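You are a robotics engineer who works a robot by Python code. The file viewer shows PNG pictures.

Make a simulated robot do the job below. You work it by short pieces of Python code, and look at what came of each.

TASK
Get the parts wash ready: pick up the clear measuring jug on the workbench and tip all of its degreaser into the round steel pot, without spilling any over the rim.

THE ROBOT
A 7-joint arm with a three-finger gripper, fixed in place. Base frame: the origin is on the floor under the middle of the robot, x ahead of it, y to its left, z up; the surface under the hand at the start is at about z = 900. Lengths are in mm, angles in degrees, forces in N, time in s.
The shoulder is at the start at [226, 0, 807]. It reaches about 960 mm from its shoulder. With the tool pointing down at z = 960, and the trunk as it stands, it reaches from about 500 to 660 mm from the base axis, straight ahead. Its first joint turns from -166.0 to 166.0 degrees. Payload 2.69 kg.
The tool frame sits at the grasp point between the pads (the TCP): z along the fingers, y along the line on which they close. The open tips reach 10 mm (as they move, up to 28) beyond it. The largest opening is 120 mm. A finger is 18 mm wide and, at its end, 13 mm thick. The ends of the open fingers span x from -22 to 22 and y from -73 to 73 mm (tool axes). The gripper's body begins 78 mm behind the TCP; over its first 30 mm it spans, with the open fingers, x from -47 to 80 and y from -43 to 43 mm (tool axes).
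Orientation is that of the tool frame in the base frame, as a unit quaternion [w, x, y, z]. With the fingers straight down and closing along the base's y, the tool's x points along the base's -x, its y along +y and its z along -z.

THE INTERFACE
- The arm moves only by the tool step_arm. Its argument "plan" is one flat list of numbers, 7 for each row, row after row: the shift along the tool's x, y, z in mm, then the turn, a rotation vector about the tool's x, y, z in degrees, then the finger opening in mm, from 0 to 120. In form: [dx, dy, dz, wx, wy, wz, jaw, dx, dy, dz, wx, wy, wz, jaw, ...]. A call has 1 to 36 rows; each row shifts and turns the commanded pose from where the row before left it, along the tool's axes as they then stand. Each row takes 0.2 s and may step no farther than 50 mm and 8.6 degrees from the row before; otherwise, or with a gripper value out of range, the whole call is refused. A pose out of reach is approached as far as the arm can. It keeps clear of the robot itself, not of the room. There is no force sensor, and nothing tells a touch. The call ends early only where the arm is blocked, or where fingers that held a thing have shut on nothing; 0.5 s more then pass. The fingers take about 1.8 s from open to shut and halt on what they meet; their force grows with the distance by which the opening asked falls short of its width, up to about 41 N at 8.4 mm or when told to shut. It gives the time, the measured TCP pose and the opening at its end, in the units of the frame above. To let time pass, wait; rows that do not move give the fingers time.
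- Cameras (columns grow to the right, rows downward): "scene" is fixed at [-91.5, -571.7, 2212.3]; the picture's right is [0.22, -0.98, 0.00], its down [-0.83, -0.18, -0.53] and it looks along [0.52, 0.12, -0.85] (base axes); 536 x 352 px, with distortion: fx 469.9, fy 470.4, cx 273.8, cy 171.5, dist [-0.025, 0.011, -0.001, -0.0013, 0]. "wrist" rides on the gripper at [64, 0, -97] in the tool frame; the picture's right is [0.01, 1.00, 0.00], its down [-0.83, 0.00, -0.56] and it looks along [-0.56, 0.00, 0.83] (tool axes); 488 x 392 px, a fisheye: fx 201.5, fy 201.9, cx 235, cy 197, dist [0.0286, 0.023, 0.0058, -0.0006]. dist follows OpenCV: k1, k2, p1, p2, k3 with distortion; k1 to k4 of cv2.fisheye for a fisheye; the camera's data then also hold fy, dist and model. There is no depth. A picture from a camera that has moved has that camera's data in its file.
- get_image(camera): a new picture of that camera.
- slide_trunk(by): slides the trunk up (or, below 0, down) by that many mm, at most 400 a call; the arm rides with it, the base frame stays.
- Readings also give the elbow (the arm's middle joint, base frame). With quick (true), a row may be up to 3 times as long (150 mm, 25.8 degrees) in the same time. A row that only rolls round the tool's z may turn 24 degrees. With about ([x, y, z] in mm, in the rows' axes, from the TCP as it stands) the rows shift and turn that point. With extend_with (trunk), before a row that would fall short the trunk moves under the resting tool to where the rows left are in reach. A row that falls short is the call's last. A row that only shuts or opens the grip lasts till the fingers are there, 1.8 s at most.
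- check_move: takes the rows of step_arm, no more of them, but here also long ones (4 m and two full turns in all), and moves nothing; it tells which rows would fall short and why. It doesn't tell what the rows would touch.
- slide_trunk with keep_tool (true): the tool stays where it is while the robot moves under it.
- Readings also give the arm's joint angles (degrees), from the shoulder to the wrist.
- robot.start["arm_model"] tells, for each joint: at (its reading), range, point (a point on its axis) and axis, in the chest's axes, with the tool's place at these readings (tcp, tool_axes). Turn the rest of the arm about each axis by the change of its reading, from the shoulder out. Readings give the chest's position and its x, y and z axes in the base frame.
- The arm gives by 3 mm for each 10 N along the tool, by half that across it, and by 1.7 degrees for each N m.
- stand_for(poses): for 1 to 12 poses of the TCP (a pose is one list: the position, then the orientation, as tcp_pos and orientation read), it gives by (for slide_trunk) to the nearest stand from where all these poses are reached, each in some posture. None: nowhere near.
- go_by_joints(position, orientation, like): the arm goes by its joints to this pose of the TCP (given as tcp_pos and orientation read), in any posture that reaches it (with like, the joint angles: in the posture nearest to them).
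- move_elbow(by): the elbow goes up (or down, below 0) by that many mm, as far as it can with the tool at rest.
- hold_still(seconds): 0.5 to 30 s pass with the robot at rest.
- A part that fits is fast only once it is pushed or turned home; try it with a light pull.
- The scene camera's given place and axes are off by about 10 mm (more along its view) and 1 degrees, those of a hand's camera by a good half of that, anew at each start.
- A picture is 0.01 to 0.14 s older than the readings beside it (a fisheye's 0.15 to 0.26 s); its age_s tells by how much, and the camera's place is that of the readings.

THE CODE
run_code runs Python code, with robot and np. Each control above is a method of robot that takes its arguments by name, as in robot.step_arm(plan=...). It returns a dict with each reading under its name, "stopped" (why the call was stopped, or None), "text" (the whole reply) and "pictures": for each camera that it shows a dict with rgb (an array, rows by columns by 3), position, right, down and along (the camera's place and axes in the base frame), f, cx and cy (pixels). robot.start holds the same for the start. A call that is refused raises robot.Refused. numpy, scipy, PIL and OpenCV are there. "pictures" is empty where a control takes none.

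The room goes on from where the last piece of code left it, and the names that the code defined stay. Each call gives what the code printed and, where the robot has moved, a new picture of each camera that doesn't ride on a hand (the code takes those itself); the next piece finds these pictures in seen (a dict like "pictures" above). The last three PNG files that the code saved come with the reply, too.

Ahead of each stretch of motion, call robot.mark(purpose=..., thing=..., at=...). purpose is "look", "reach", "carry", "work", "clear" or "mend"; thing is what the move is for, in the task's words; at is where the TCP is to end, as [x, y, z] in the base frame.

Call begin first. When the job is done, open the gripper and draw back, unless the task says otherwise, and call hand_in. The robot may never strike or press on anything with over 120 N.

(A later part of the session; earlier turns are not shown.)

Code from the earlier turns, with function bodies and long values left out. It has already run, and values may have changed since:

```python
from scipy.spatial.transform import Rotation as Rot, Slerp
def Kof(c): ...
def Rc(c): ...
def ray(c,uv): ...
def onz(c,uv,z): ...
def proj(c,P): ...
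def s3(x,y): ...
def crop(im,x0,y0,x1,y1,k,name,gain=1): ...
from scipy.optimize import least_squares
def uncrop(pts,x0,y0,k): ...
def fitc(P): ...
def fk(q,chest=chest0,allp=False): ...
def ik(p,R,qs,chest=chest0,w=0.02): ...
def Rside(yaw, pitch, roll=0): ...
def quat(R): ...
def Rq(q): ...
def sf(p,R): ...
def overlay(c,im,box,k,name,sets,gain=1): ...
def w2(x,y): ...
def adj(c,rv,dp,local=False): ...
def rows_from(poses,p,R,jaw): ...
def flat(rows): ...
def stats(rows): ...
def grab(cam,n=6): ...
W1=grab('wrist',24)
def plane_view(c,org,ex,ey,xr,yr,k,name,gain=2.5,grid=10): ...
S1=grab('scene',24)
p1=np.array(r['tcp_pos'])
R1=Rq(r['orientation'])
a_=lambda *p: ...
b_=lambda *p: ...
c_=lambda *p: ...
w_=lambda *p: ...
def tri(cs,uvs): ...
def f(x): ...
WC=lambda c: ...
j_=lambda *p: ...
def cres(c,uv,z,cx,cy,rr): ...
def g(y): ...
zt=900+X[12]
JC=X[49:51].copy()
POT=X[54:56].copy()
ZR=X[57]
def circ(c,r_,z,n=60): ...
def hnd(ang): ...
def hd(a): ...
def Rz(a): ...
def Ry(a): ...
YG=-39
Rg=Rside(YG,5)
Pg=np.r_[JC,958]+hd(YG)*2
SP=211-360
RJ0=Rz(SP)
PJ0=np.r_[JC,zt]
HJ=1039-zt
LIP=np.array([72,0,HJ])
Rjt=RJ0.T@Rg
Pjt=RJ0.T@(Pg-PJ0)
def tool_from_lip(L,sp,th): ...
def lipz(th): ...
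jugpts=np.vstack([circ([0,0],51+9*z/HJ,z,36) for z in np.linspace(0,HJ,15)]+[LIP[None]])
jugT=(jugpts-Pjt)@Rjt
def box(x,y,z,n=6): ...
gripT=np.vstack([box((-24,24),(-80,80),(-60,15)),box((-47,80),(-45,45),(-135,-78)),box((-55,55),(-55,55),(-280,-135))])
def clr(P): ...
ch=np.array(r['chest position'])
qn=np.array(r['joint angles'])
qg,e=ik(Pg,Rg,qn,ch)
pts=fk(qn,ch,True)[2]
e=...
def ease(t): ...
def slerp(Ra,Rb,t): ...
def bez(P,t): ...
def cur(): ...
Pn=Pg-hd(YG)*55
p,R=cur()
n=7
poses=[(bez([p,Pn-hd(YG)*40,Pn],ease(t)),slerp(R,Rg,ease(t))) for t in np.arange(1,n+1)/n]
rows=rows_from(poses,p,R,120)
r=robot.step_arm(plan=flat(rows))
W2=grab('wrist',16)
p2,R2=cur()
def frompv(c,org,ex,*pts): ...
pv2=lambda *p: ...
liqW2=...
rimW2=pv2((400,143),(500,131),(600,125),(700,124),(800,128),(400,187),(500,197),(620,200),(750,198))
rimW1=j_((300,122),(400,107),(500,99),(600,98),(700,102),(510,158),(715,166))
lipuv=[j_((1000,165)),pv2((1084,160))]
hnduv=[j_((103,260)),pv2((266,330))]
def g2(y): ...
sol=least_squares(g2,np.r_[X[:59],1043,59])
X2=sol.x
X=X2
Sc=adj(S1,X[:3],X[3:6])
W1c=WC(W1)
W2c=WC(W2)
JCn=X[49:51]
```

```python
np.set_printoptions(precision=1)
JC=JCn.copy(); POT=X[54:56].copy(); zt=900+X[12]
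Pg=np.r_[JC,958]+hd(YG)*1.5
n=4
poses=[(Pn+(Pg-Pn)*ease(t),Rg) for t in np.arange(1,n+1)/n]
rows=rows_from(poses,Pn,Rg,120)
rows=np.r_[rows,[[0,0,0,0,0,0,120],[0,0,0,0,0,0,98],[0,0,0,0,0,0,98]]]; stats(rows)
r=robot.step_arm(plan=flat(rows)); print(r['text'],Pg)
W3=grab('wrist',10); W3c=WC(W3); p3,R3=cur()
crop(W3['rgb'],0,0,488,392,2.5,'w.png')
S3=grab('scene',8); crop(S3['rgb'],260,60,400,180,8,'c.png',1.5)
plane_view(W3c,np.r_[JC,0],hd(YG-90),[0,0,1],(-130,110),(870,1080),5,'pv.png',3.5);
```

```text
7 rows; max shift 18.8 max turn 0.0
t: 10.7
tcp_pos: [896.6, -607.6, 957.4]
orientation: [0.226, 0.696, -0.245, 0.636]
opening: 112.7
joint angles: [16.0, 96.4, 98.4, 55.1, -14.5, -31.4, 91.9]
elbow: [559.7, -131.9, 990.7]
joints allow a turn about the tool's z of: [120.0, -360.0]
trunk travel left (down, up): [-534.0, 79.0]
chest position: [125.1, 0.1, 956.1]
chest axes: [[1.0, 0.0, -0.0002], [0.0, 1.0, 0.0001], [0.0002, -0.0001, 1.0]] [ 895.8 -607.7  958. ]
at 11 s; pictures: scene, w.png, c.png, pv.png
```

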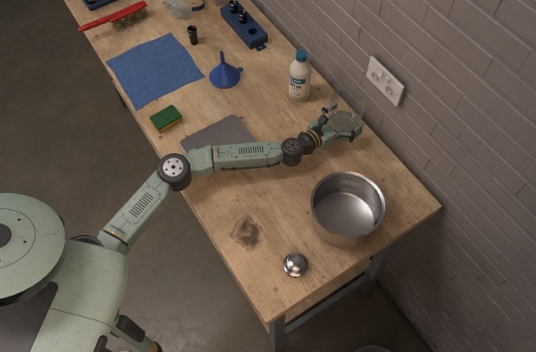

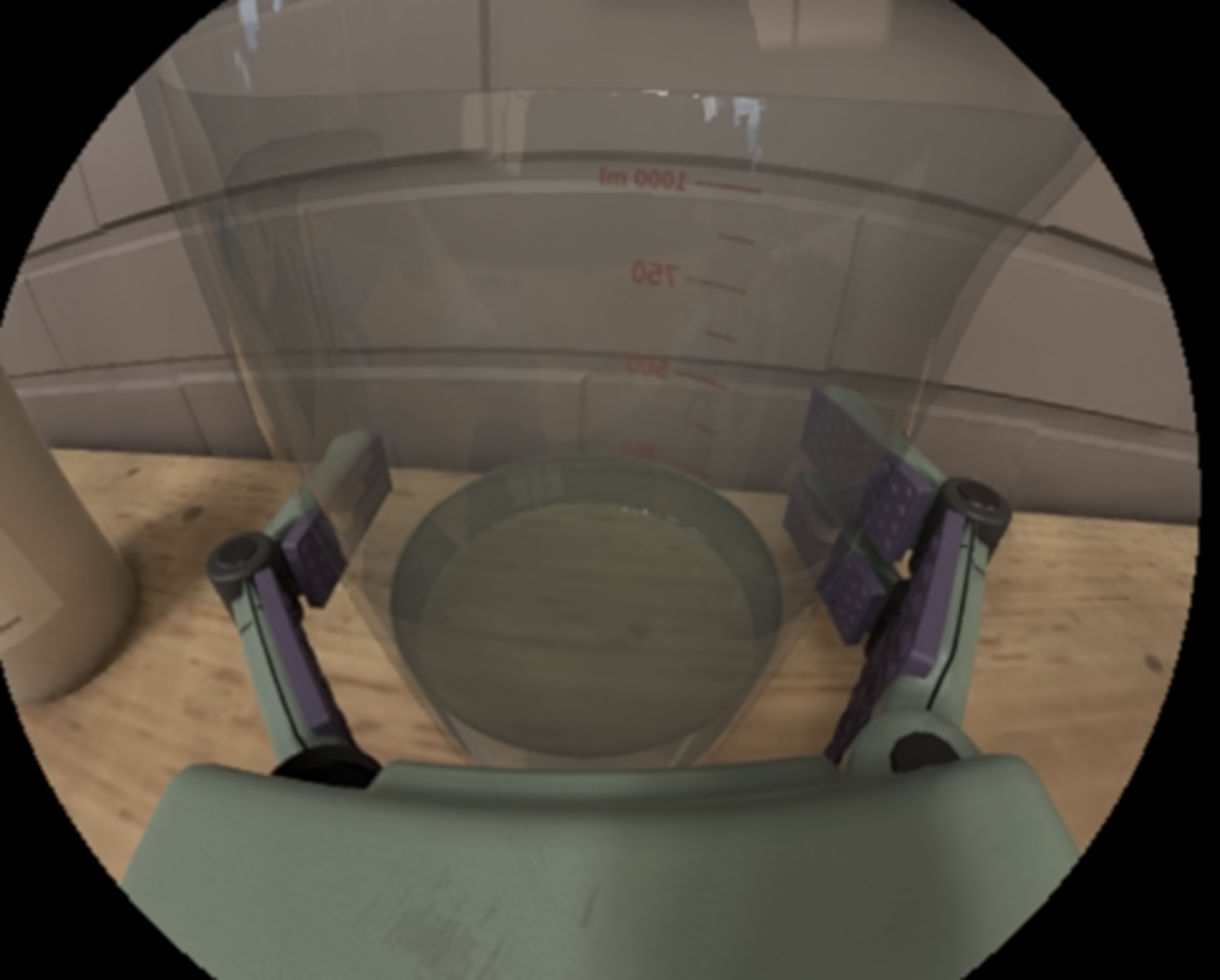

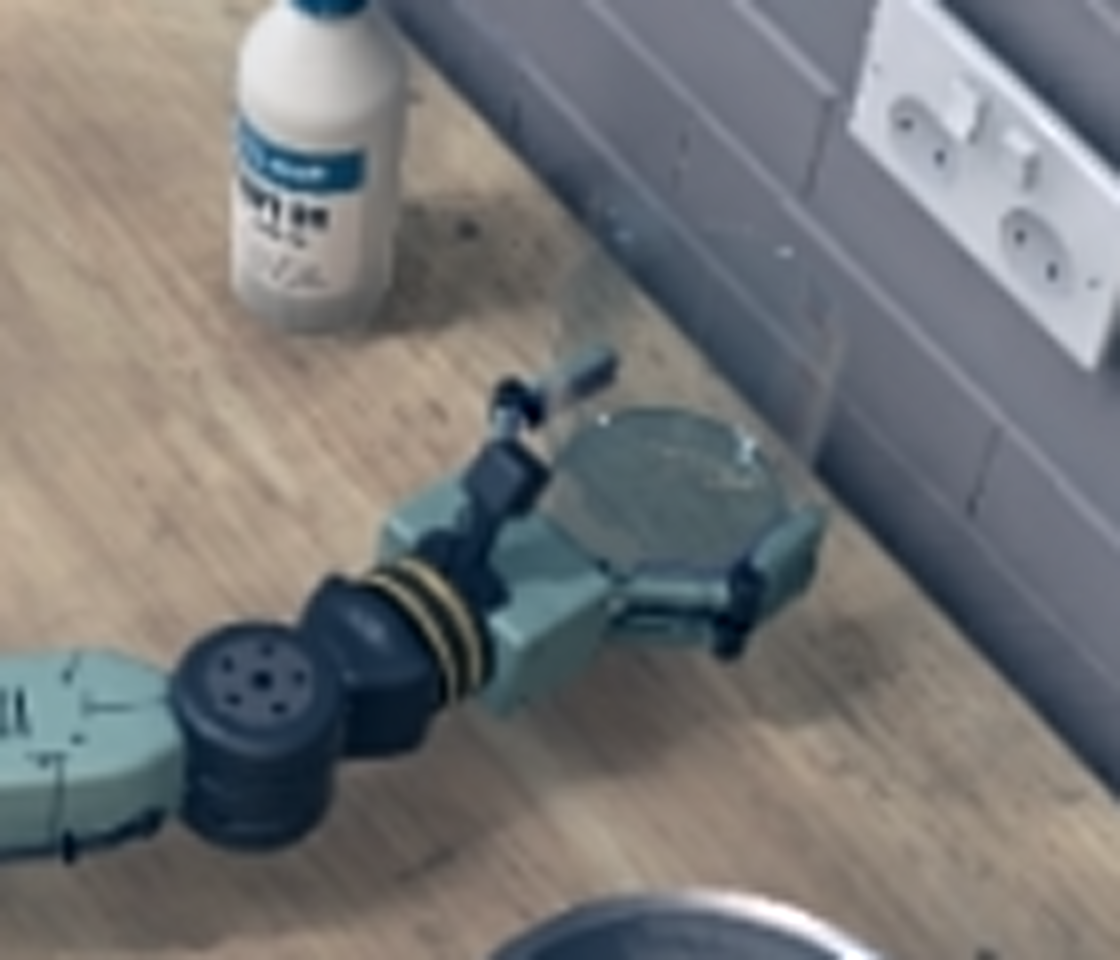

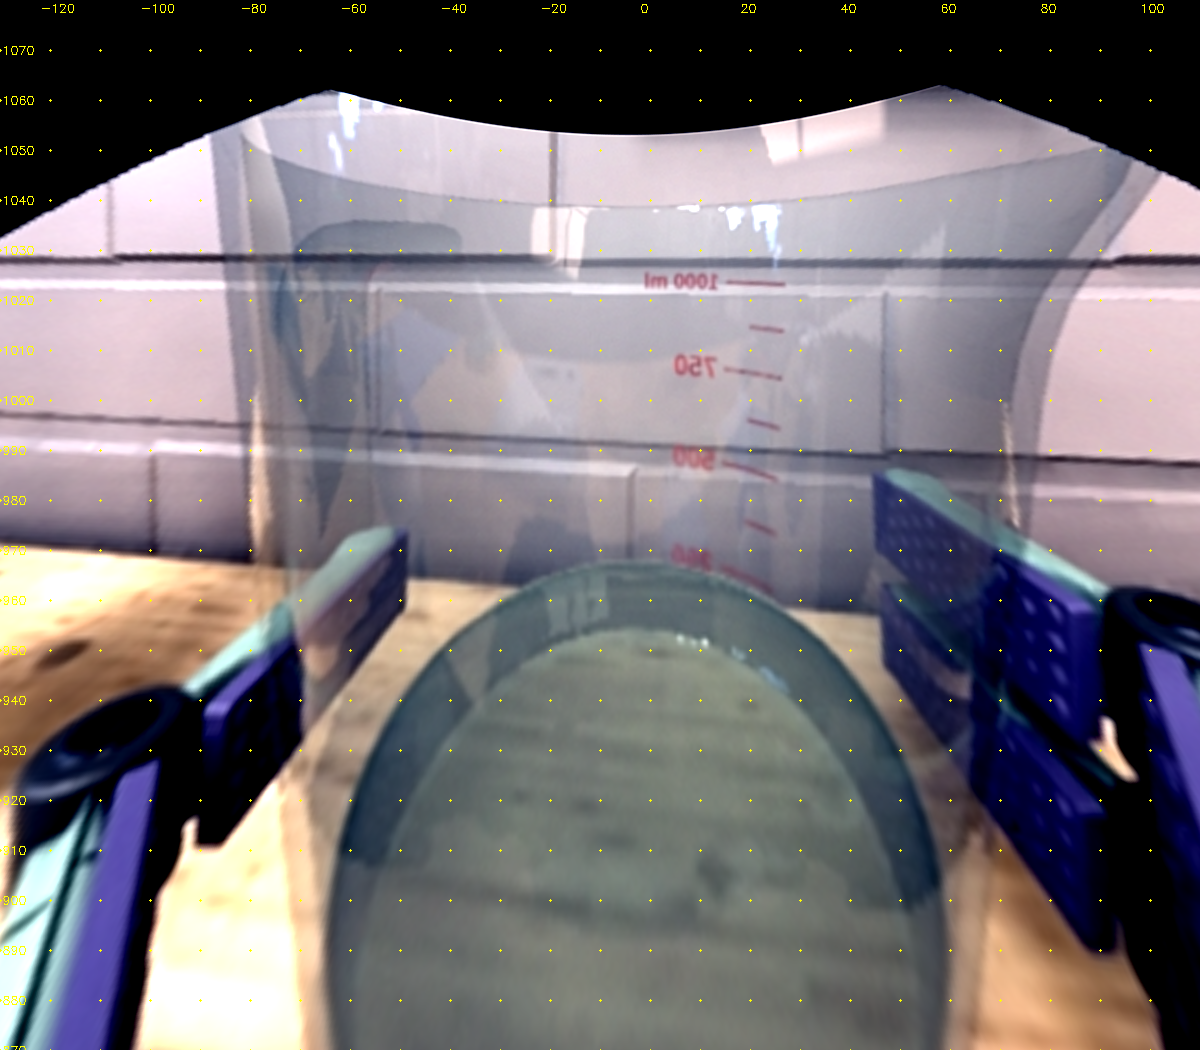

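```python
SP=-149; RJ0=Rz(SP); PJ0=np.r_[JC,zt]; HJ=1044-zt; LIP=np.array([69,-7,HJ+3])
Rjt=RJ0.T@Rg; Pjt=RJ0.T@(Pg-PJ0)
jugpts=np.vstack([circ([0,0],54+7*z/HJ,z,36) for z in np.linspace(0,HJ,15)]+[LIP[None]]); jugT=(jugpts-Pjt)@Rjt
gripT=np.vstack([box((-24,24),(-76,76),(-55,15),8),box((-47,47),(-45,45),(-135,-78),8),box((47,82),(-18,18),(-135,-78)),box((-42,42),(-42,42),(-195,-135)),box((-58,58),(-58,58),(-280,-195))])
sp=-163
def lipz(th): return np.interp(th,[0,30,45,60,75,90,120],[1200,1140,1108,1080,1060,1048,1046])
def lipb(th): return np.interp(th,[0,45,70,90,120],[60,45,38,30,15])
def pour_pose(th): return tool_from_lip(np.r_[POT,lipz(th)]-hd(sp)*lipb(th)+hd(sp-90)*15,sp,th)
q=np.array(r['joint angles'])
for th in (0,30,45,60,68,75,83,90,105,120):
    p,R=pour_pose(th); q,e=ik(p,R,q,ch)
    print(th,p,q,round(e,1),round(clr(jugT@R.T+p)),round(clr(gripT@R.T+p)),fk(q,ch,True)[2][[3,5],2])
TH0=45; Pp,Rp=pour_pose(TH0); n=20
carry=[]
for t in np.arange(1,n+1)/n:
    s_=ease(t)
    p=bez([Pg,Pg+[-5,4,110],Pp+[110,30,15],Pp],s_)
    R=Rz(SP+(sp-SP)*ease(np.clip((t-.2)/.8,0,1)))@Ry(TH0*ease(np.clip((t-.35)/.65,0,1)))@Rjt
    carry.append((p,R)); Jp=jugT@R.T+p
    print(p,round(clr(Jp)),round(clr(gripT@R.T+p)),round(Jp[:,2].min()),round(((np.array([667.5,-950])-Jp[:,:2])@[.707,-.707]).min()))
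rows=rows_from(carry,Pg,Rg,98); stats(rows)
print(robot.check_move(plan=flat(rows_from(carry+[pour_pose(t) for t in (60,75,90,105,122)],Pg,Rg,98)))['text'])
```

```text
0 [ 678.6 -612.7 1111. ] [  5.2 115.5  88.8  90.7 -33.5 -43.6  96.3] 0.0 40 61 [1111.6 1131.5]
30 [ 702.7 -605.4 1097.7] [  3.9 114.1  95.8  92.2  -8.7 -42.  102.6] 0.0 30 26 [1100.  1075.4]
45 [ 704.9 -604.7 1094.2] [  3.7 113.7  99.1  92.3   3.4 -41.8 105.8] 0.0 38 7 [1095.9 1052.1]
60 [ 700.7 -606.  1095.7] [  3.9 114.2 102.2  92.1  14.3 -41.7 109.3] 0.0 40 9 [1097.  1036.5]
68 [ 695.4 -607.6 1100.4] [  4.  115.1 103.7  91.9  19.4 -41.5 111.4] 0.0 41 10 [1101.3 1033.8]
75 [ 688.6 -609.7 1104.1] [  4.3 116.  105.1  91.8  23.5 -41.6 113.4] 0.0 42 11 [1105.9 1032. ]
83 [ 678.7 -612.7 1111.7] [  4.7 117.6 106.5  91.7  27.5 -41.4 115.9] 0.0 44 14 [1114.1 1034.7]
90 [ 668.5 -615.8 1117.5] [  5.2 119.1 107.8  91.7  30.8 -41.3 118.2] 0.0 38 18 [1121.8 1037.4]
105 [ 641.3 -624.1 1137.2] [  6.3 123.5 110.2  91.7  36.2 -40.4 123.6] 0.0 37 33 [1144.6 1054.5]
120 [ 609.5 -633.8 1150.7] [  6.1 124.  107.5  92.   40.8 -36.5 134.8] 0.0 36 40 [1148.6 1071. ]
[ 895.6 -607.6  960.4] 172 86 900 21
[ 895.2 -607.3  967.1] 174 86 906 22
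[ 894.1 -606.7  977.3] 174 85 917 23
[ 892.  -605.7  990.1] 172 85 929 25
[ 888.4 -604.3 1004.6] 170 84 944 29
[ 883.  -602.4 1019.8] 165 84 959 34
[ 875.5 -600.2 1034.9] 159 84 974 41
[ 865.8 -597.8 1049.1] 151 83 988 50
[ 853.8 -595.5 1062. ] 142 83 999 61
[ 839.7 -593.4 1073. ] 132 83 1007 74
[ 823.9 -591.9 1081.9] 121 84 1012 87
[ 806.8 -591.3 1088.6] 110 75 1016 97
[ 789.  -591.5 1093.2] 98 63 1018 108
[ 771.1 -592.6 1095.9] 85 51 1018 117
[ 753.9 -594.6 1097.1] 73 40 1017 126
[ 738.1 -597.1 1097.1] 62 29 1016 134
[ 724.6 -599.8 1096.3] 52 20 1015 140
[ 714.1 -602.3 1095.3] 45 13 1014 144
[ 707.3 -604.  1094.5] 40 9 1013 147
[ 704.9 -604.7 1094.2] 38 7 1013 148
20 rows; max shift 18.4 max turn 5.33
every row is in reach
at 11 s; pictures: scene
```

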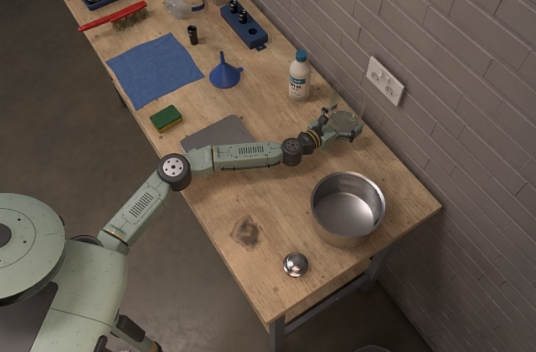

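```python
def lipz(th): return np.interp(th,[0,30,45,60,75,90,120],[1205,1148,1118,1090,1069,1054,1046])
def pour_pose(th): return tool_from_lip(np.r_[POT,lipz(th)]-hd(sp)*lipb(th)+hd(sp-90)*20,sp,th)
print([(th,round(clr(gripT@pour_pose(th)[1].T+pour_pose(th)[0]))) for th in range(40,121,10)])
TH0=40; Pp,Rp=pour_pose(TH0); n=18
carry=[]
for t in np.arange(1,n+1)/n:
    p=bez([Pg,Pg+[-12,10,110],Pp+[110,30,10],Pp],ease(t))
    R=Rz(SP+(sp-SP)*ease(np.clip((t-.2)/.8,0,1)))@Ry(TH0*ease(np.clip((t-.35)/.65,0,1)))@Rjt
    carry.append((p,R))
rows=rows_from(carry,Pg,Rg,98); stats(rows)
robot.mark(purpose='carry',thing='clear measuring jug',at=[float(x) for x in Pp])
r=robot.step_arm(plan=flat(rows)); print(r['text'],Pp,np.round(quat(Rp),3).tolist())
def look():
    global Wn,Sn
    Wn=grab('wrist',3); Sn=grab('scene',3); p,R=cur()
    crop(Wn['rgb'],0,0,488,392,2.5,'w.png')
    lip=((LIP-Pjt)@Rjt)@R.T+p; print('lip',lip,'pot',POT)
    overlay(Sc,Sn['rgb'],(260,100,410,260),7,'c.png',[(lip,(255,0,0)),(np.r_[lip[:2],zt+4],(0,255,0))])
look()
```

```text
[(40, 21), (50, 17), (60, 18), (70, 20), (80, 21), (90, 24), (100, 32), (110, 39), (120, 41)]
18 rows; max shift 20.5 max turn 5.28
t: 14.7
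tcp_pos: [704.5, -599.8, 1103.3]
orientation: [0.11, 0.452, -0.468, 0.751]
opening: 112.7
joint angles: [2.4, 110.2, 92.9, 93.1, -2.3, -41.9, 111.7]
elbow: [564.4, -48.2, 1078.8]
joints allow a turn about the tool's z of: [80.0, -360.0]
trunk travel left (down, up): [-534.0, 79.0]
chest position: [125.2, 0.0, 955.8]
chest axes: [[1.0, 0.0, -0.0003], [0.0, 1.0, 0.0003], [0.0003, -0.0003, 1.0]] [ 703.5 -599.9 1104.5] [0.11, 0.452, -0.468, 0.751]
lip [ 596.4 -624.  1126.8] pot [ 556.7 -656.9]
at 15 s; pictures: scene, w.png, c.png
```

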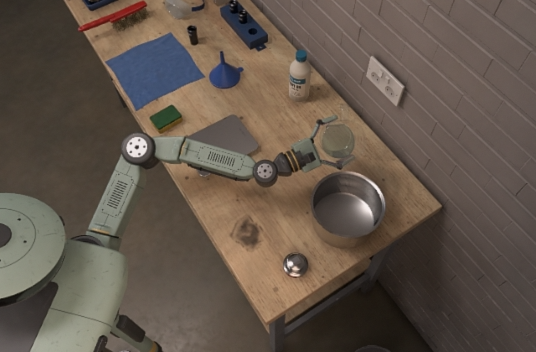

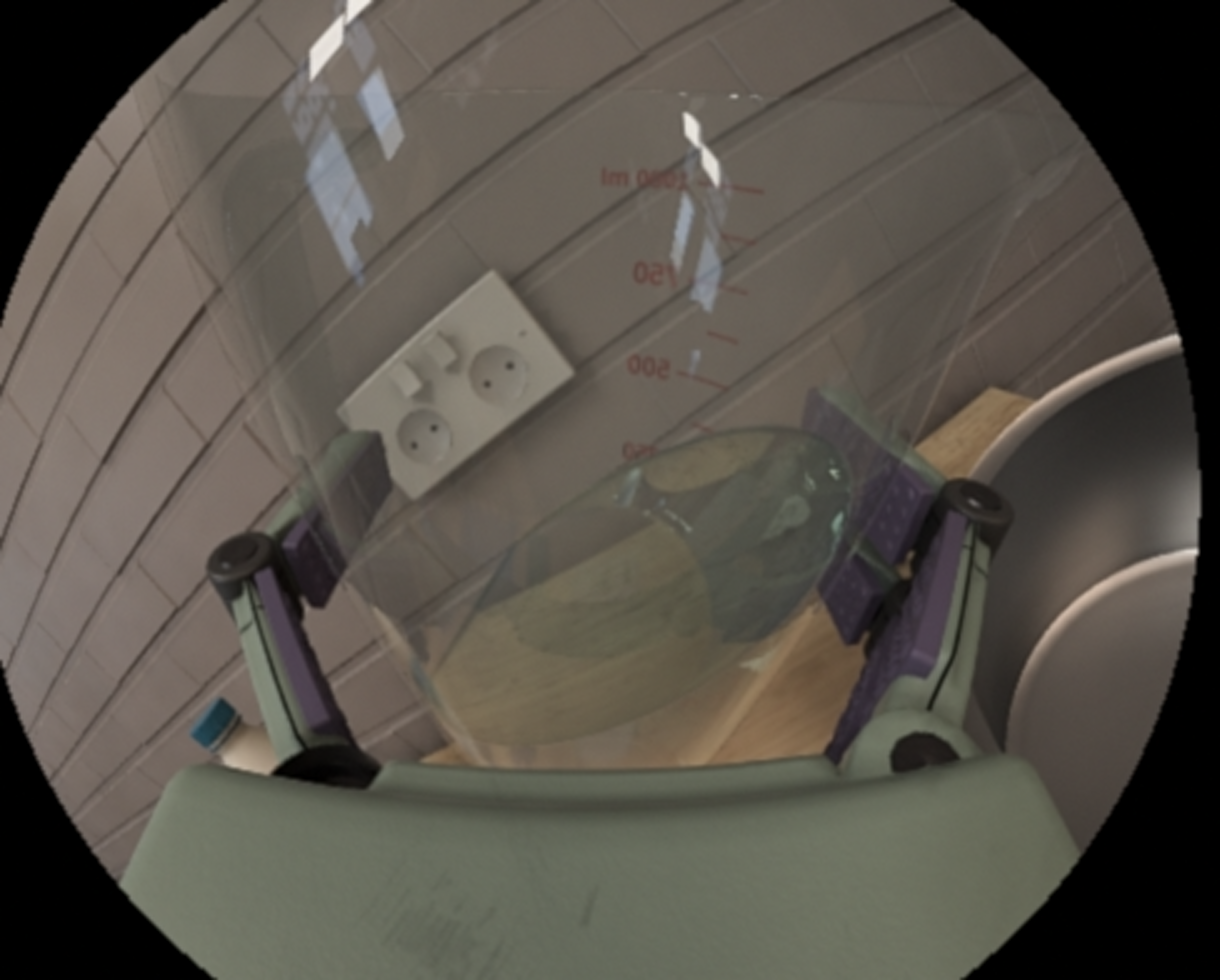

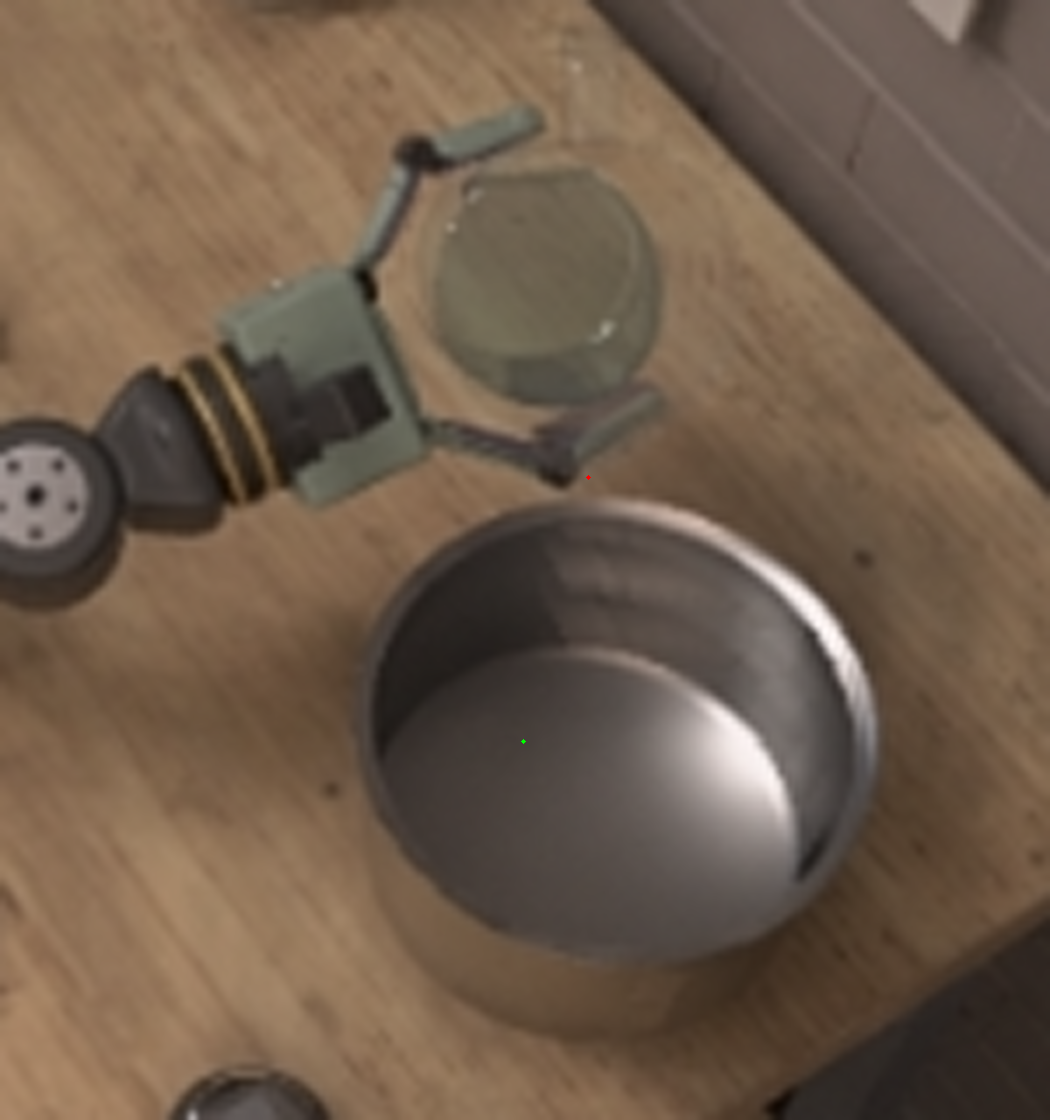

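```python
Wc=WC(Wn)
print('rim res',cres(Wc,w_((985,445),(1040,398),(1100,362),(1175,335)),ZR,*POT,107.2))
print('floor res',cres(Wc,w_((1008,740),(1020,675),(1065,608),(1130,565),(1190,548)),zt+6,*POT,92))
steps=np.r_[2,3.5,4.5,4.5,4.5,3.5,2.5,2,[1.4]*20,2,3,4,4,4,3,2,1]; ths=TH0+np.cumsum(steps); print(ths)
pour=[pour_pose(t) for t in ths]
rows=rows_from(pour,Pp,Rp,98); stats(rows)
print(robot.check_move(plan=flat(rows))['text'])
```

```text
rim res [ 0.9 -0.3  0.3 -0.3]
floor res [0.1 1.  0.9 0.7 0.5]
[ 42.   45.5  50.   54.5  59.   62.5  65.   67.   68.4  69.8  71.2  72.6  74.   75.4  76.8  78.2  79.6  81.   82.4  83.8  85.2  86.6  88.   89.4  90.8  92.2
  93.6  95.   97.  100.  104.  108.  112.  115.  117.  118. ]
36 rows; max shift 9.2 max turn 4.5
every row is in reach
at 15 s; pictures: scene
```

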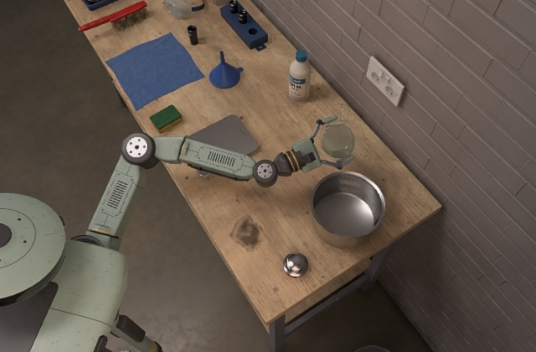

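```python
robot.mark(purpose='work',thing='tip the degreaser from the clear measuring jug into the round steel pot',at=[float(x) for x in pour[-1][0]])
r=robot.step_arm(plan=flat(rows)); print(r['text'],r['stopped'],pour[-1][0],np.round(quat(pour[-1][1]),3).tolist())
r=robot.hold_still(seconds=2); print(r['text'])
look()
```

```text
t: 22.2
tcp_pos: [613.9, -627.4, 1151.5]
orientation: [-0.282, -0.079, -0.567, 0.77]
opening: 112.4
joint angles: [3.1, 115.4, 97.9, 93.2, 38.1, -32.2, 146.2]
elbow: [551.4, -52.1, 1107.2]
joints allow a turn about the tool's z of: [40.0, -360.0]
trunk travel left (down, up): [-534.0, 79.0]
chest position: [126.6, -0.4, 957.8]
chest axes: [[1.0, 0.0, 0.0], [0.0, 1.0, 0.0], [0.0, 0.0, 1.0]] None [ 612.5 -627.7 1149.7] [-0.28, -0.08, -0.568, 0.77]
t: 24.2
tcp_pos: [614.2, -627.4, 1151.3]
orientation: [-0.281, -0.078, -0.567, 0.77]
opening: 112.4
joint angles: [3.1, 115.3, 97.9, 93.1, 38.1, -32.2, 146.2]
elbow: [551.4, -52.1, 1107.2]
trunk travel left (down, up): [-534.0, 79.0]
chest position: [126.7, -0.5, 957.7]
chest axes: [[1.0, 0.0, -0.0001], [0.0, 1.0, 0.0001], [0.0001, -0.0001, 1.0]]
lip [ 567.7 -633.3 1048.2] pot [ 556.7 -656.9]
at 24 s; pictures: scene, w.png, c.png
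```

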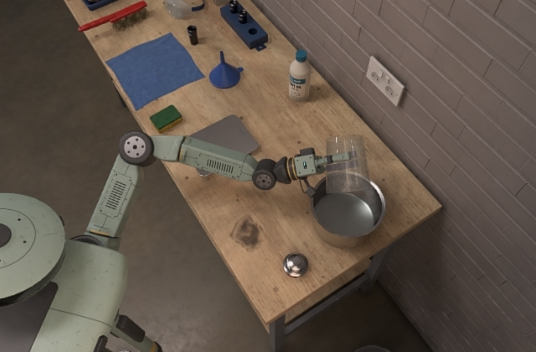

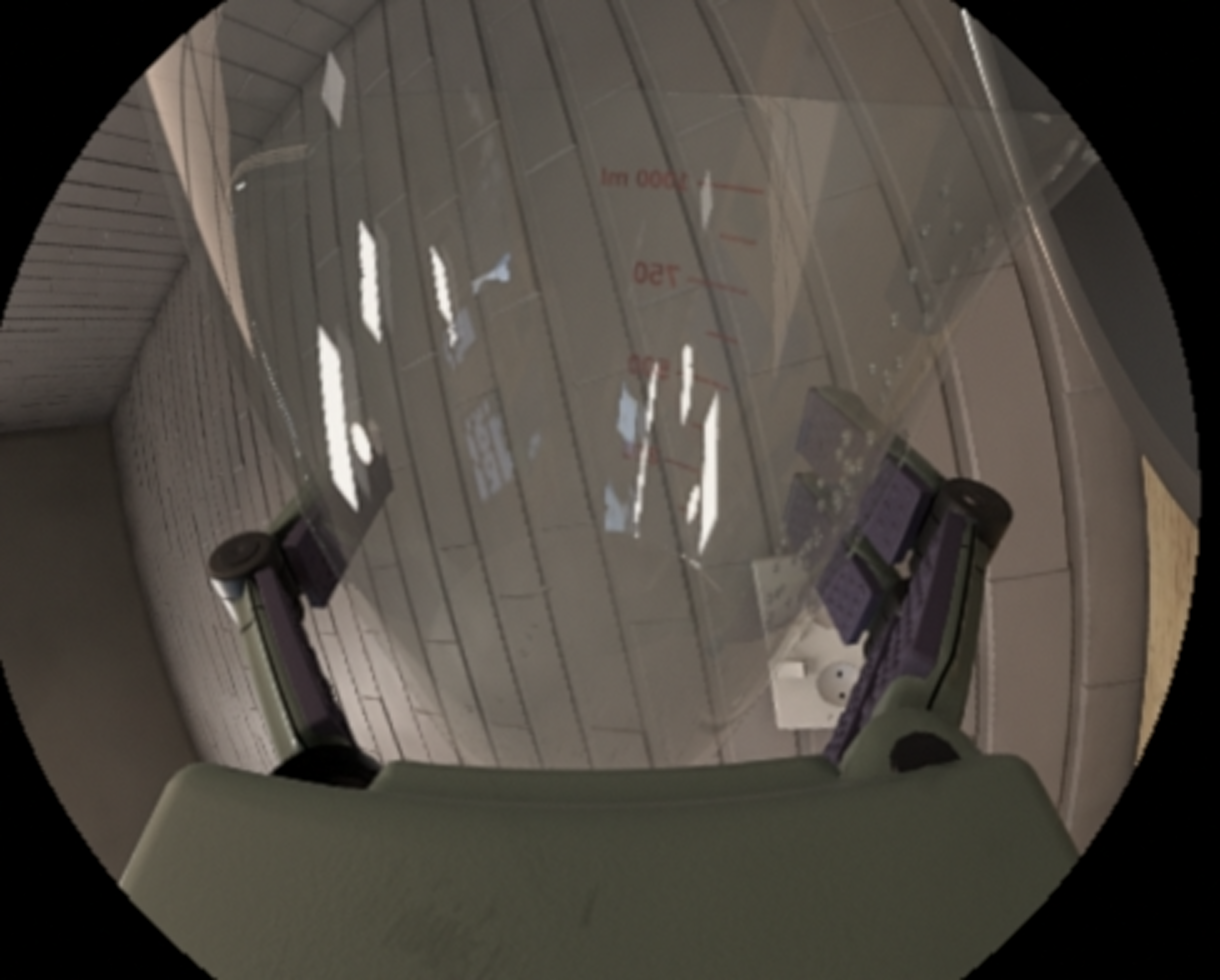

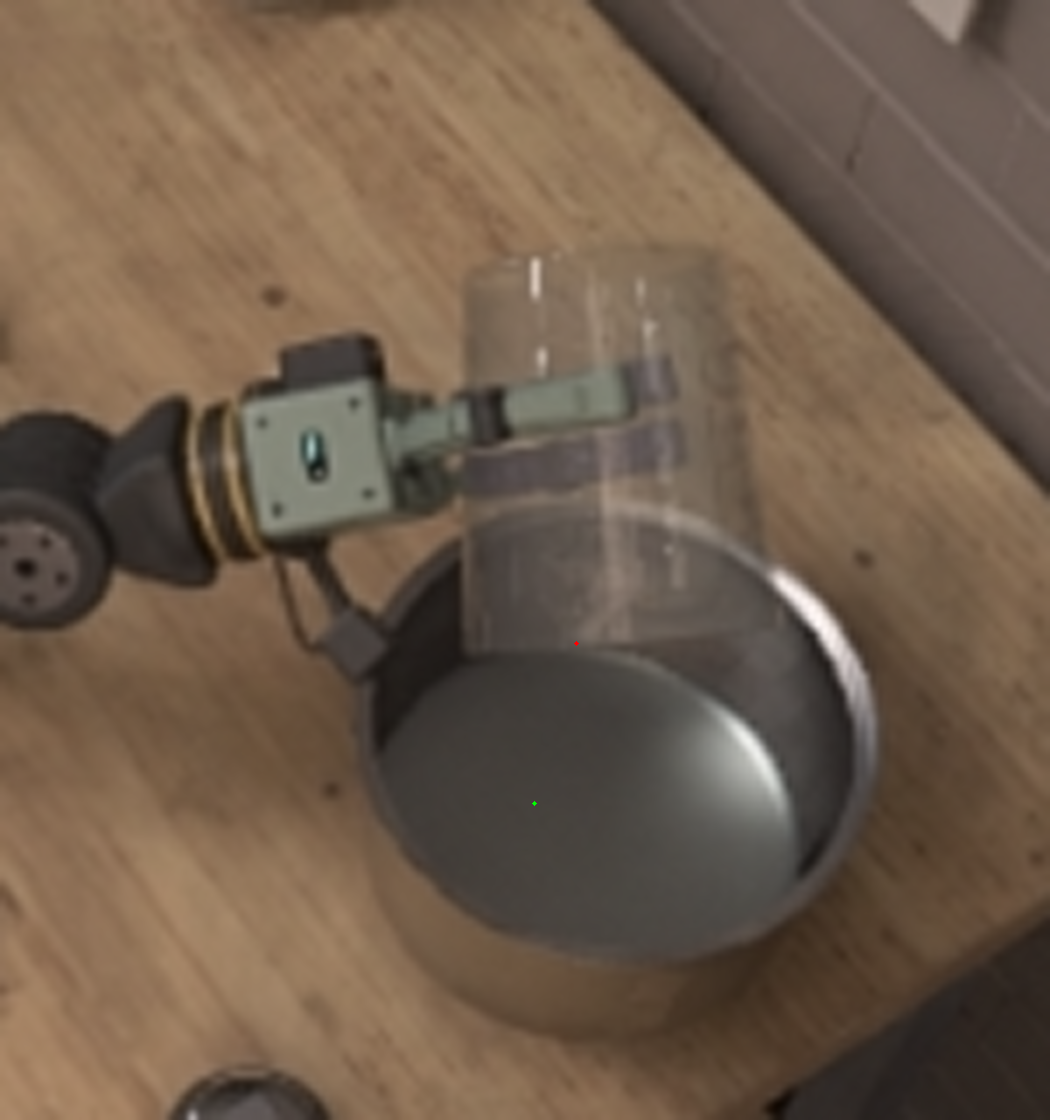

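```python
back=[pour_pose(t) for t in (116,111,104,96,88,80,72,64,56,48,40)]
n=16; Pd=Pg+[0,0,-1.0]
for t in np.arange(1,n+1)/n:
    s_=ease(0.12+0.88*t); s_=(s_-ease(.12))/(1-ease(.12))
    p=bez([Pp,Pp+[110,30,15],Pd+[-12,10,110],Pd],s_)
    k=np.clip(t/0.62,0,1)
    R=Rz(sp+(SP-sp)*ease(np.clip(t/.75,0,1)))@Ry(TH0*(1-k)**2)@Rjt
    back.append((p,R))
print([(round(clr(jugT@R.T+p)),round(clr(gripT@R.T+p)),round((jugT@R.T+p)[:,2].min())) for p,R in back])
rows=rows_from(back,*pour[-1],98); stats(rows)
robot.mark(purpose='carry',thing='clear measuring jug',at=[float(x) for x in Pd])
r=robot.step_arm(plan=flat(rows)); print(r['text'],r['stopped'],Pd,np.round(quat(Rg),3).tolist())
Wn=grab('wrist',4); crop(Wn['rgb'],0,0,488,392,2.5,'w.png');
```

```text
[(37, 40, 1047), (38, 39, 1048), (40, 36, 1050), (42, 29, 1052), (46, 23, 1056), (52, 21, 1053), (50, 20, 1041), (50, 19, 1032), (49, 18, 1026), (47, 17, 1023), (43, 21, 1023), (51, 31, 1026), (60, 42, 1029), (73, 54, 1031), (86, 65, 1032), (100, 76, 1030), (113, 86, 1024), (126, 88, 1016), (139, 85, 1004), (149, 84, 989), (158, 84, 971), (165, 84, 953), (169, 85, 936), (172, 85, 920), (173, 86, 908), (172, 86, 899), (172, 86, 896)]
27 rows; max shift 21.4 max turn 8.0
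t: 30.0
tcp_pos: [896.9, -606.7, 963.6]
orientation: [0.226, 0.694, -0.243, 0.639]
opening: 112.4
joint angles: [16.2, 87.8, 81.6, 54.8, -10.9, -33.3, 107.6]
elbow: [561.7, -134.7, 951.5]
joints allow a turn about the tool's z of: [120.0, -360.0]
trunk travel left (down, up): [-534.0, 79.0]
chest position: [124.3, 1.0, 957.8]
chest axes: [[1.0, 0.0, 0.0019], [0.0, 1.0, -0.0007], [-0.0019, 0.0007, 1.0]] None [ 895.8 -607.7  957. ] [0.226, 0.695, -0.246, 0.637]
at 30 s; pictures: scene, w.png
```

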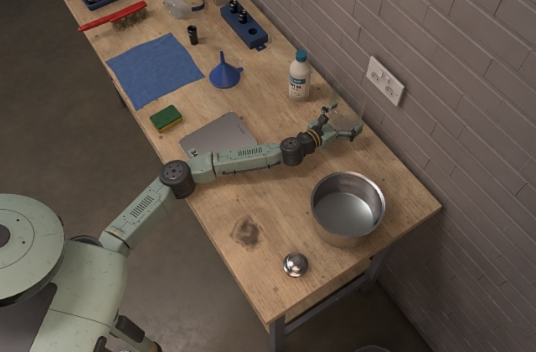

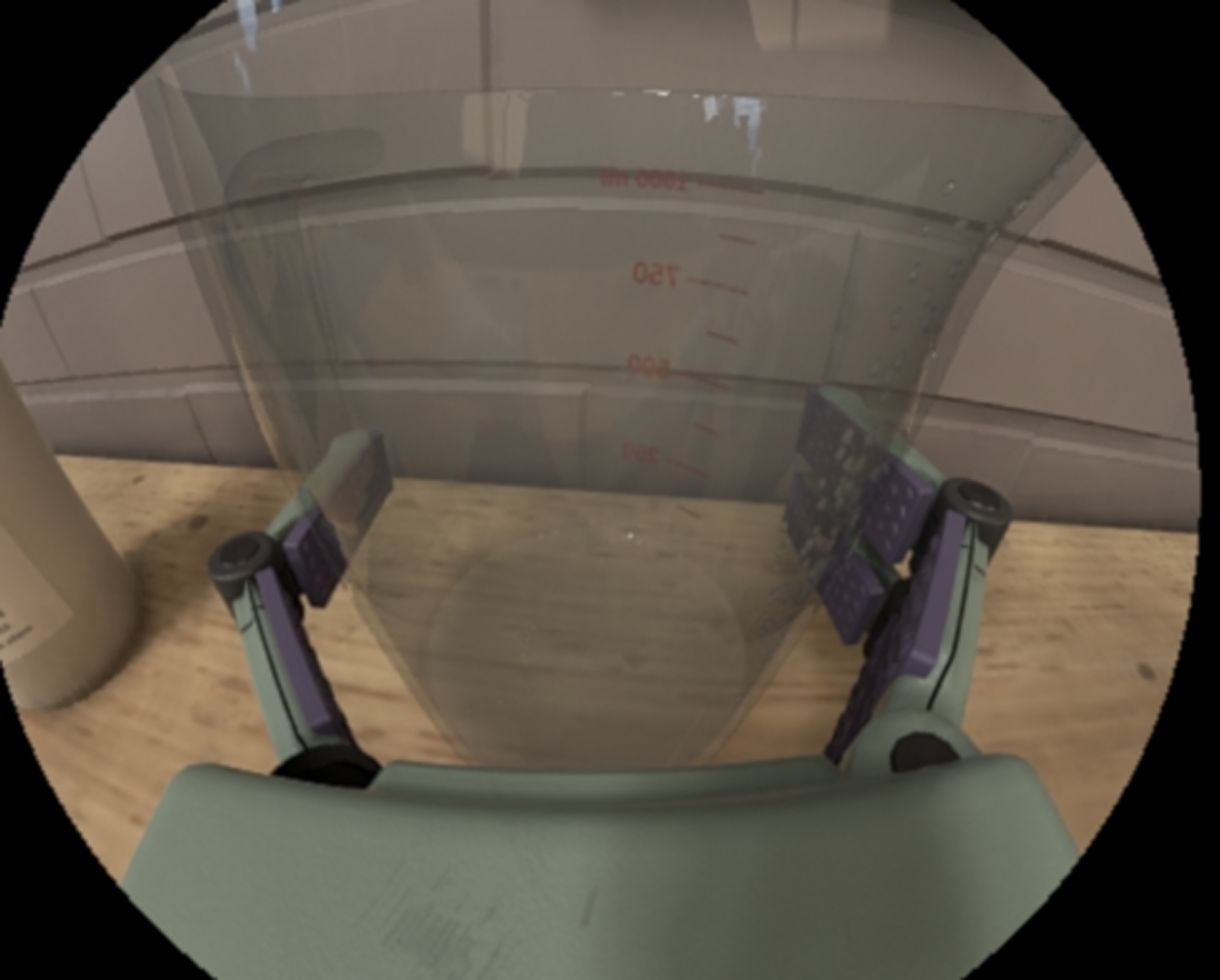

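```python
robot.mark(purpose='mend',thing='raise the elbow off the workbench',at=[float(x) for x in Pd])
r=robot.move_elbow(by=50); print(r['text'],r['stopped'])
Wn=grab('wrist',4); crop(Wn['rgb'],0,0,488,392,2.5,'w.png')
Sn=grab('scene',4); crop(Sn['rgb'],130,70,400,260,5,'c.png');
```

```text
t: 31.1
tcp_pos: [895.5, -608.0, 956.7]
orientation: [0.225, 0.696, -0.243, 0.637]
opening: 112.4
joint angles: [16.1, 93.8, 95.8, 55.0, -11.9, -31.9, 93.1]
elbow: [565.1, -132.3, 986.8]
trunk travel left (down, up): [-534.0, 79.0]
chest position: [127.0, 0.0, 968.4]
chest axes: [[1.0, 0.0, -0.0001], [0.0, 1.0, -0.0001], [0.0001, 0.0001, 1.0]] None
at 31 s; pictures: scene, w.png, c.png
```

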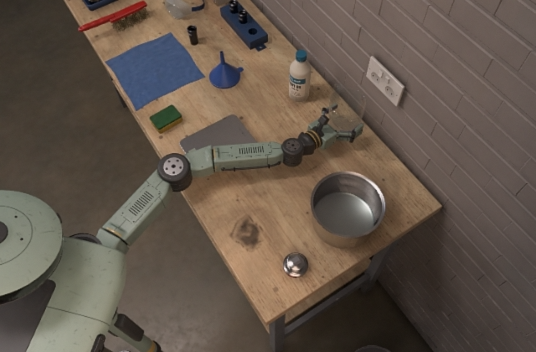

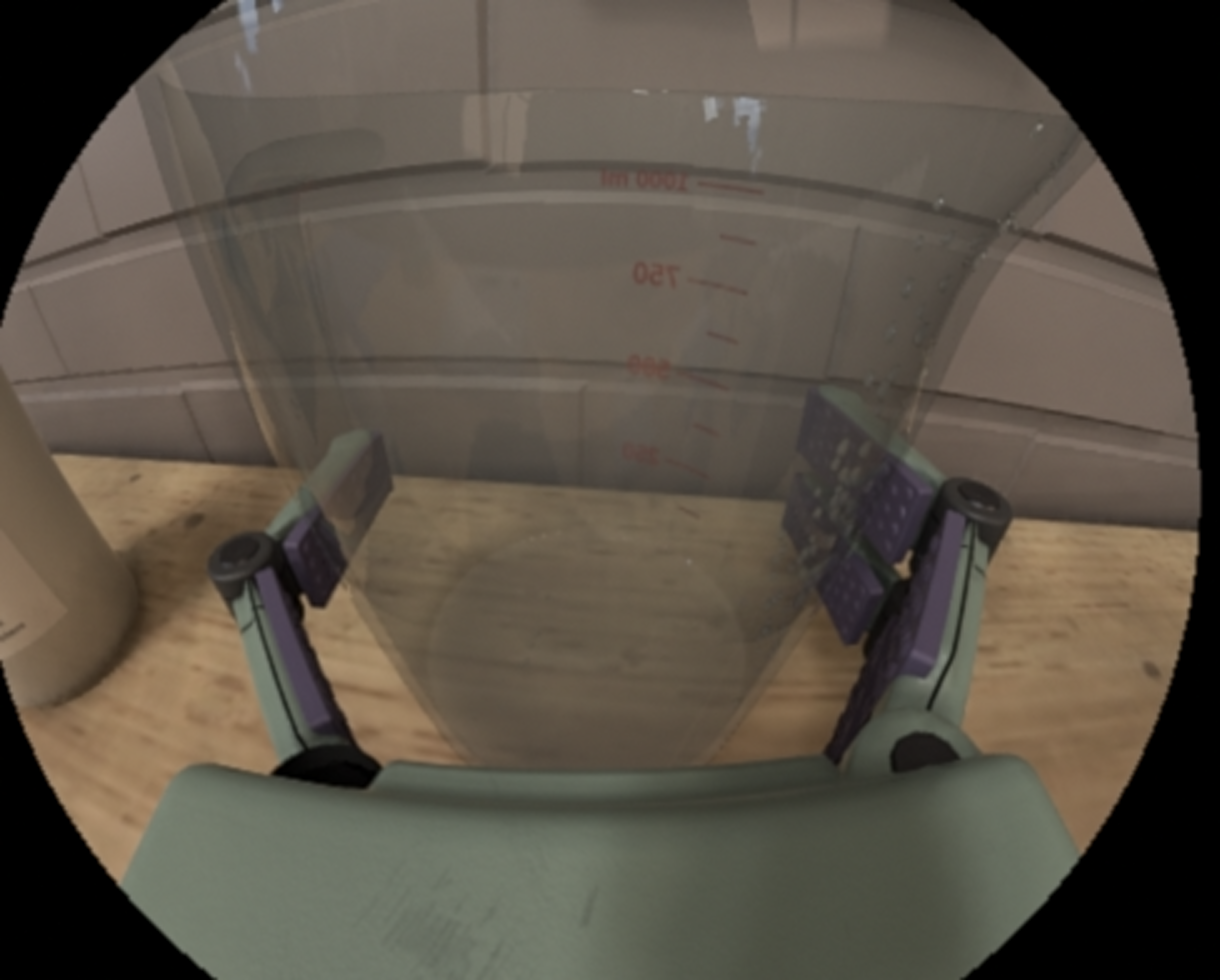

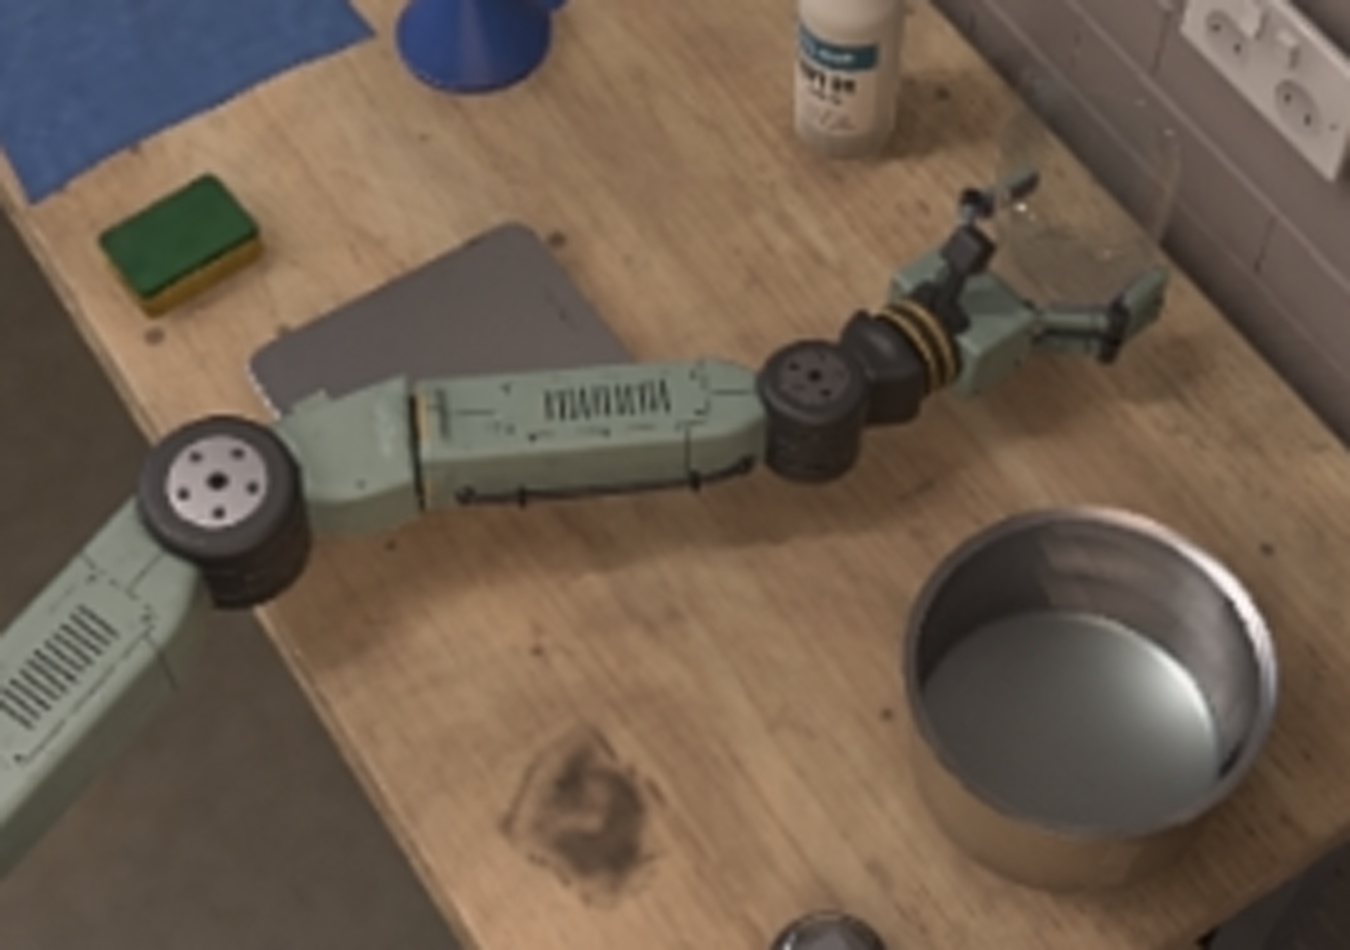

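```python
p,R=cur(); Pe=p-hd(YG)*160+[0,0,55]; n=8
poses=[(bez([p,p-hd(YG)*70,p-hd(YG)*120+[0,0,5],Pe],ease(t)),R) for t in np.arange(1,n+1)/n]
rows=np.r_[[[0,0,0,0,0,0,120],[0,0,0,0,0,0,120]],rows_from(poses,p,R,120)]; stats(rows)
robot.mark(purpose='clear',thing='clear measuring jug',at=[float(x) for x in Pe])
r=robot.step_arm(plan=flat(rows)); print(r['text'],r['stopped'])
Wn=grab('wrist',6); crop(Wn['rgb'],0,0,488,392,2.5,'w.png')
Sn=grab('scene',8); crop(Sn['rgb'],130,40,450,300,4,'c.png')
d=np.clip(np.abs(Sn['rgb']-S1['rgb'])*8,0,255); crop(d,130,40,450,300,3,'d.png');
```

```text
10 rows; max shift 31.1 max turn 0.0
t: 33.9
tcp_pos: [771.5, -505.1, 1012.0]
orientation: [0.226, 0.695, -0.245, 0.637]
opening: 119.9
joint angles: [-6.1, 100.7, 89.6, 100.4, -15.8, -55.4, 91.5]
elbow: [579.6, -0.1, 1036.1]
joints allow a turn about the tool's z of: [110.0, -360.0]
trunk travel left (down, up): [-547.0, 67.0]
chest position: [126.9, -0.1, 968.4]
chest axes: [[1.0, 0.0, 0.0], [0.0, 1.0, 0.0], [0.0, 0.0, 1.0]] None
at 34 s; pictures: scene, w.png, c.png, d.png
```

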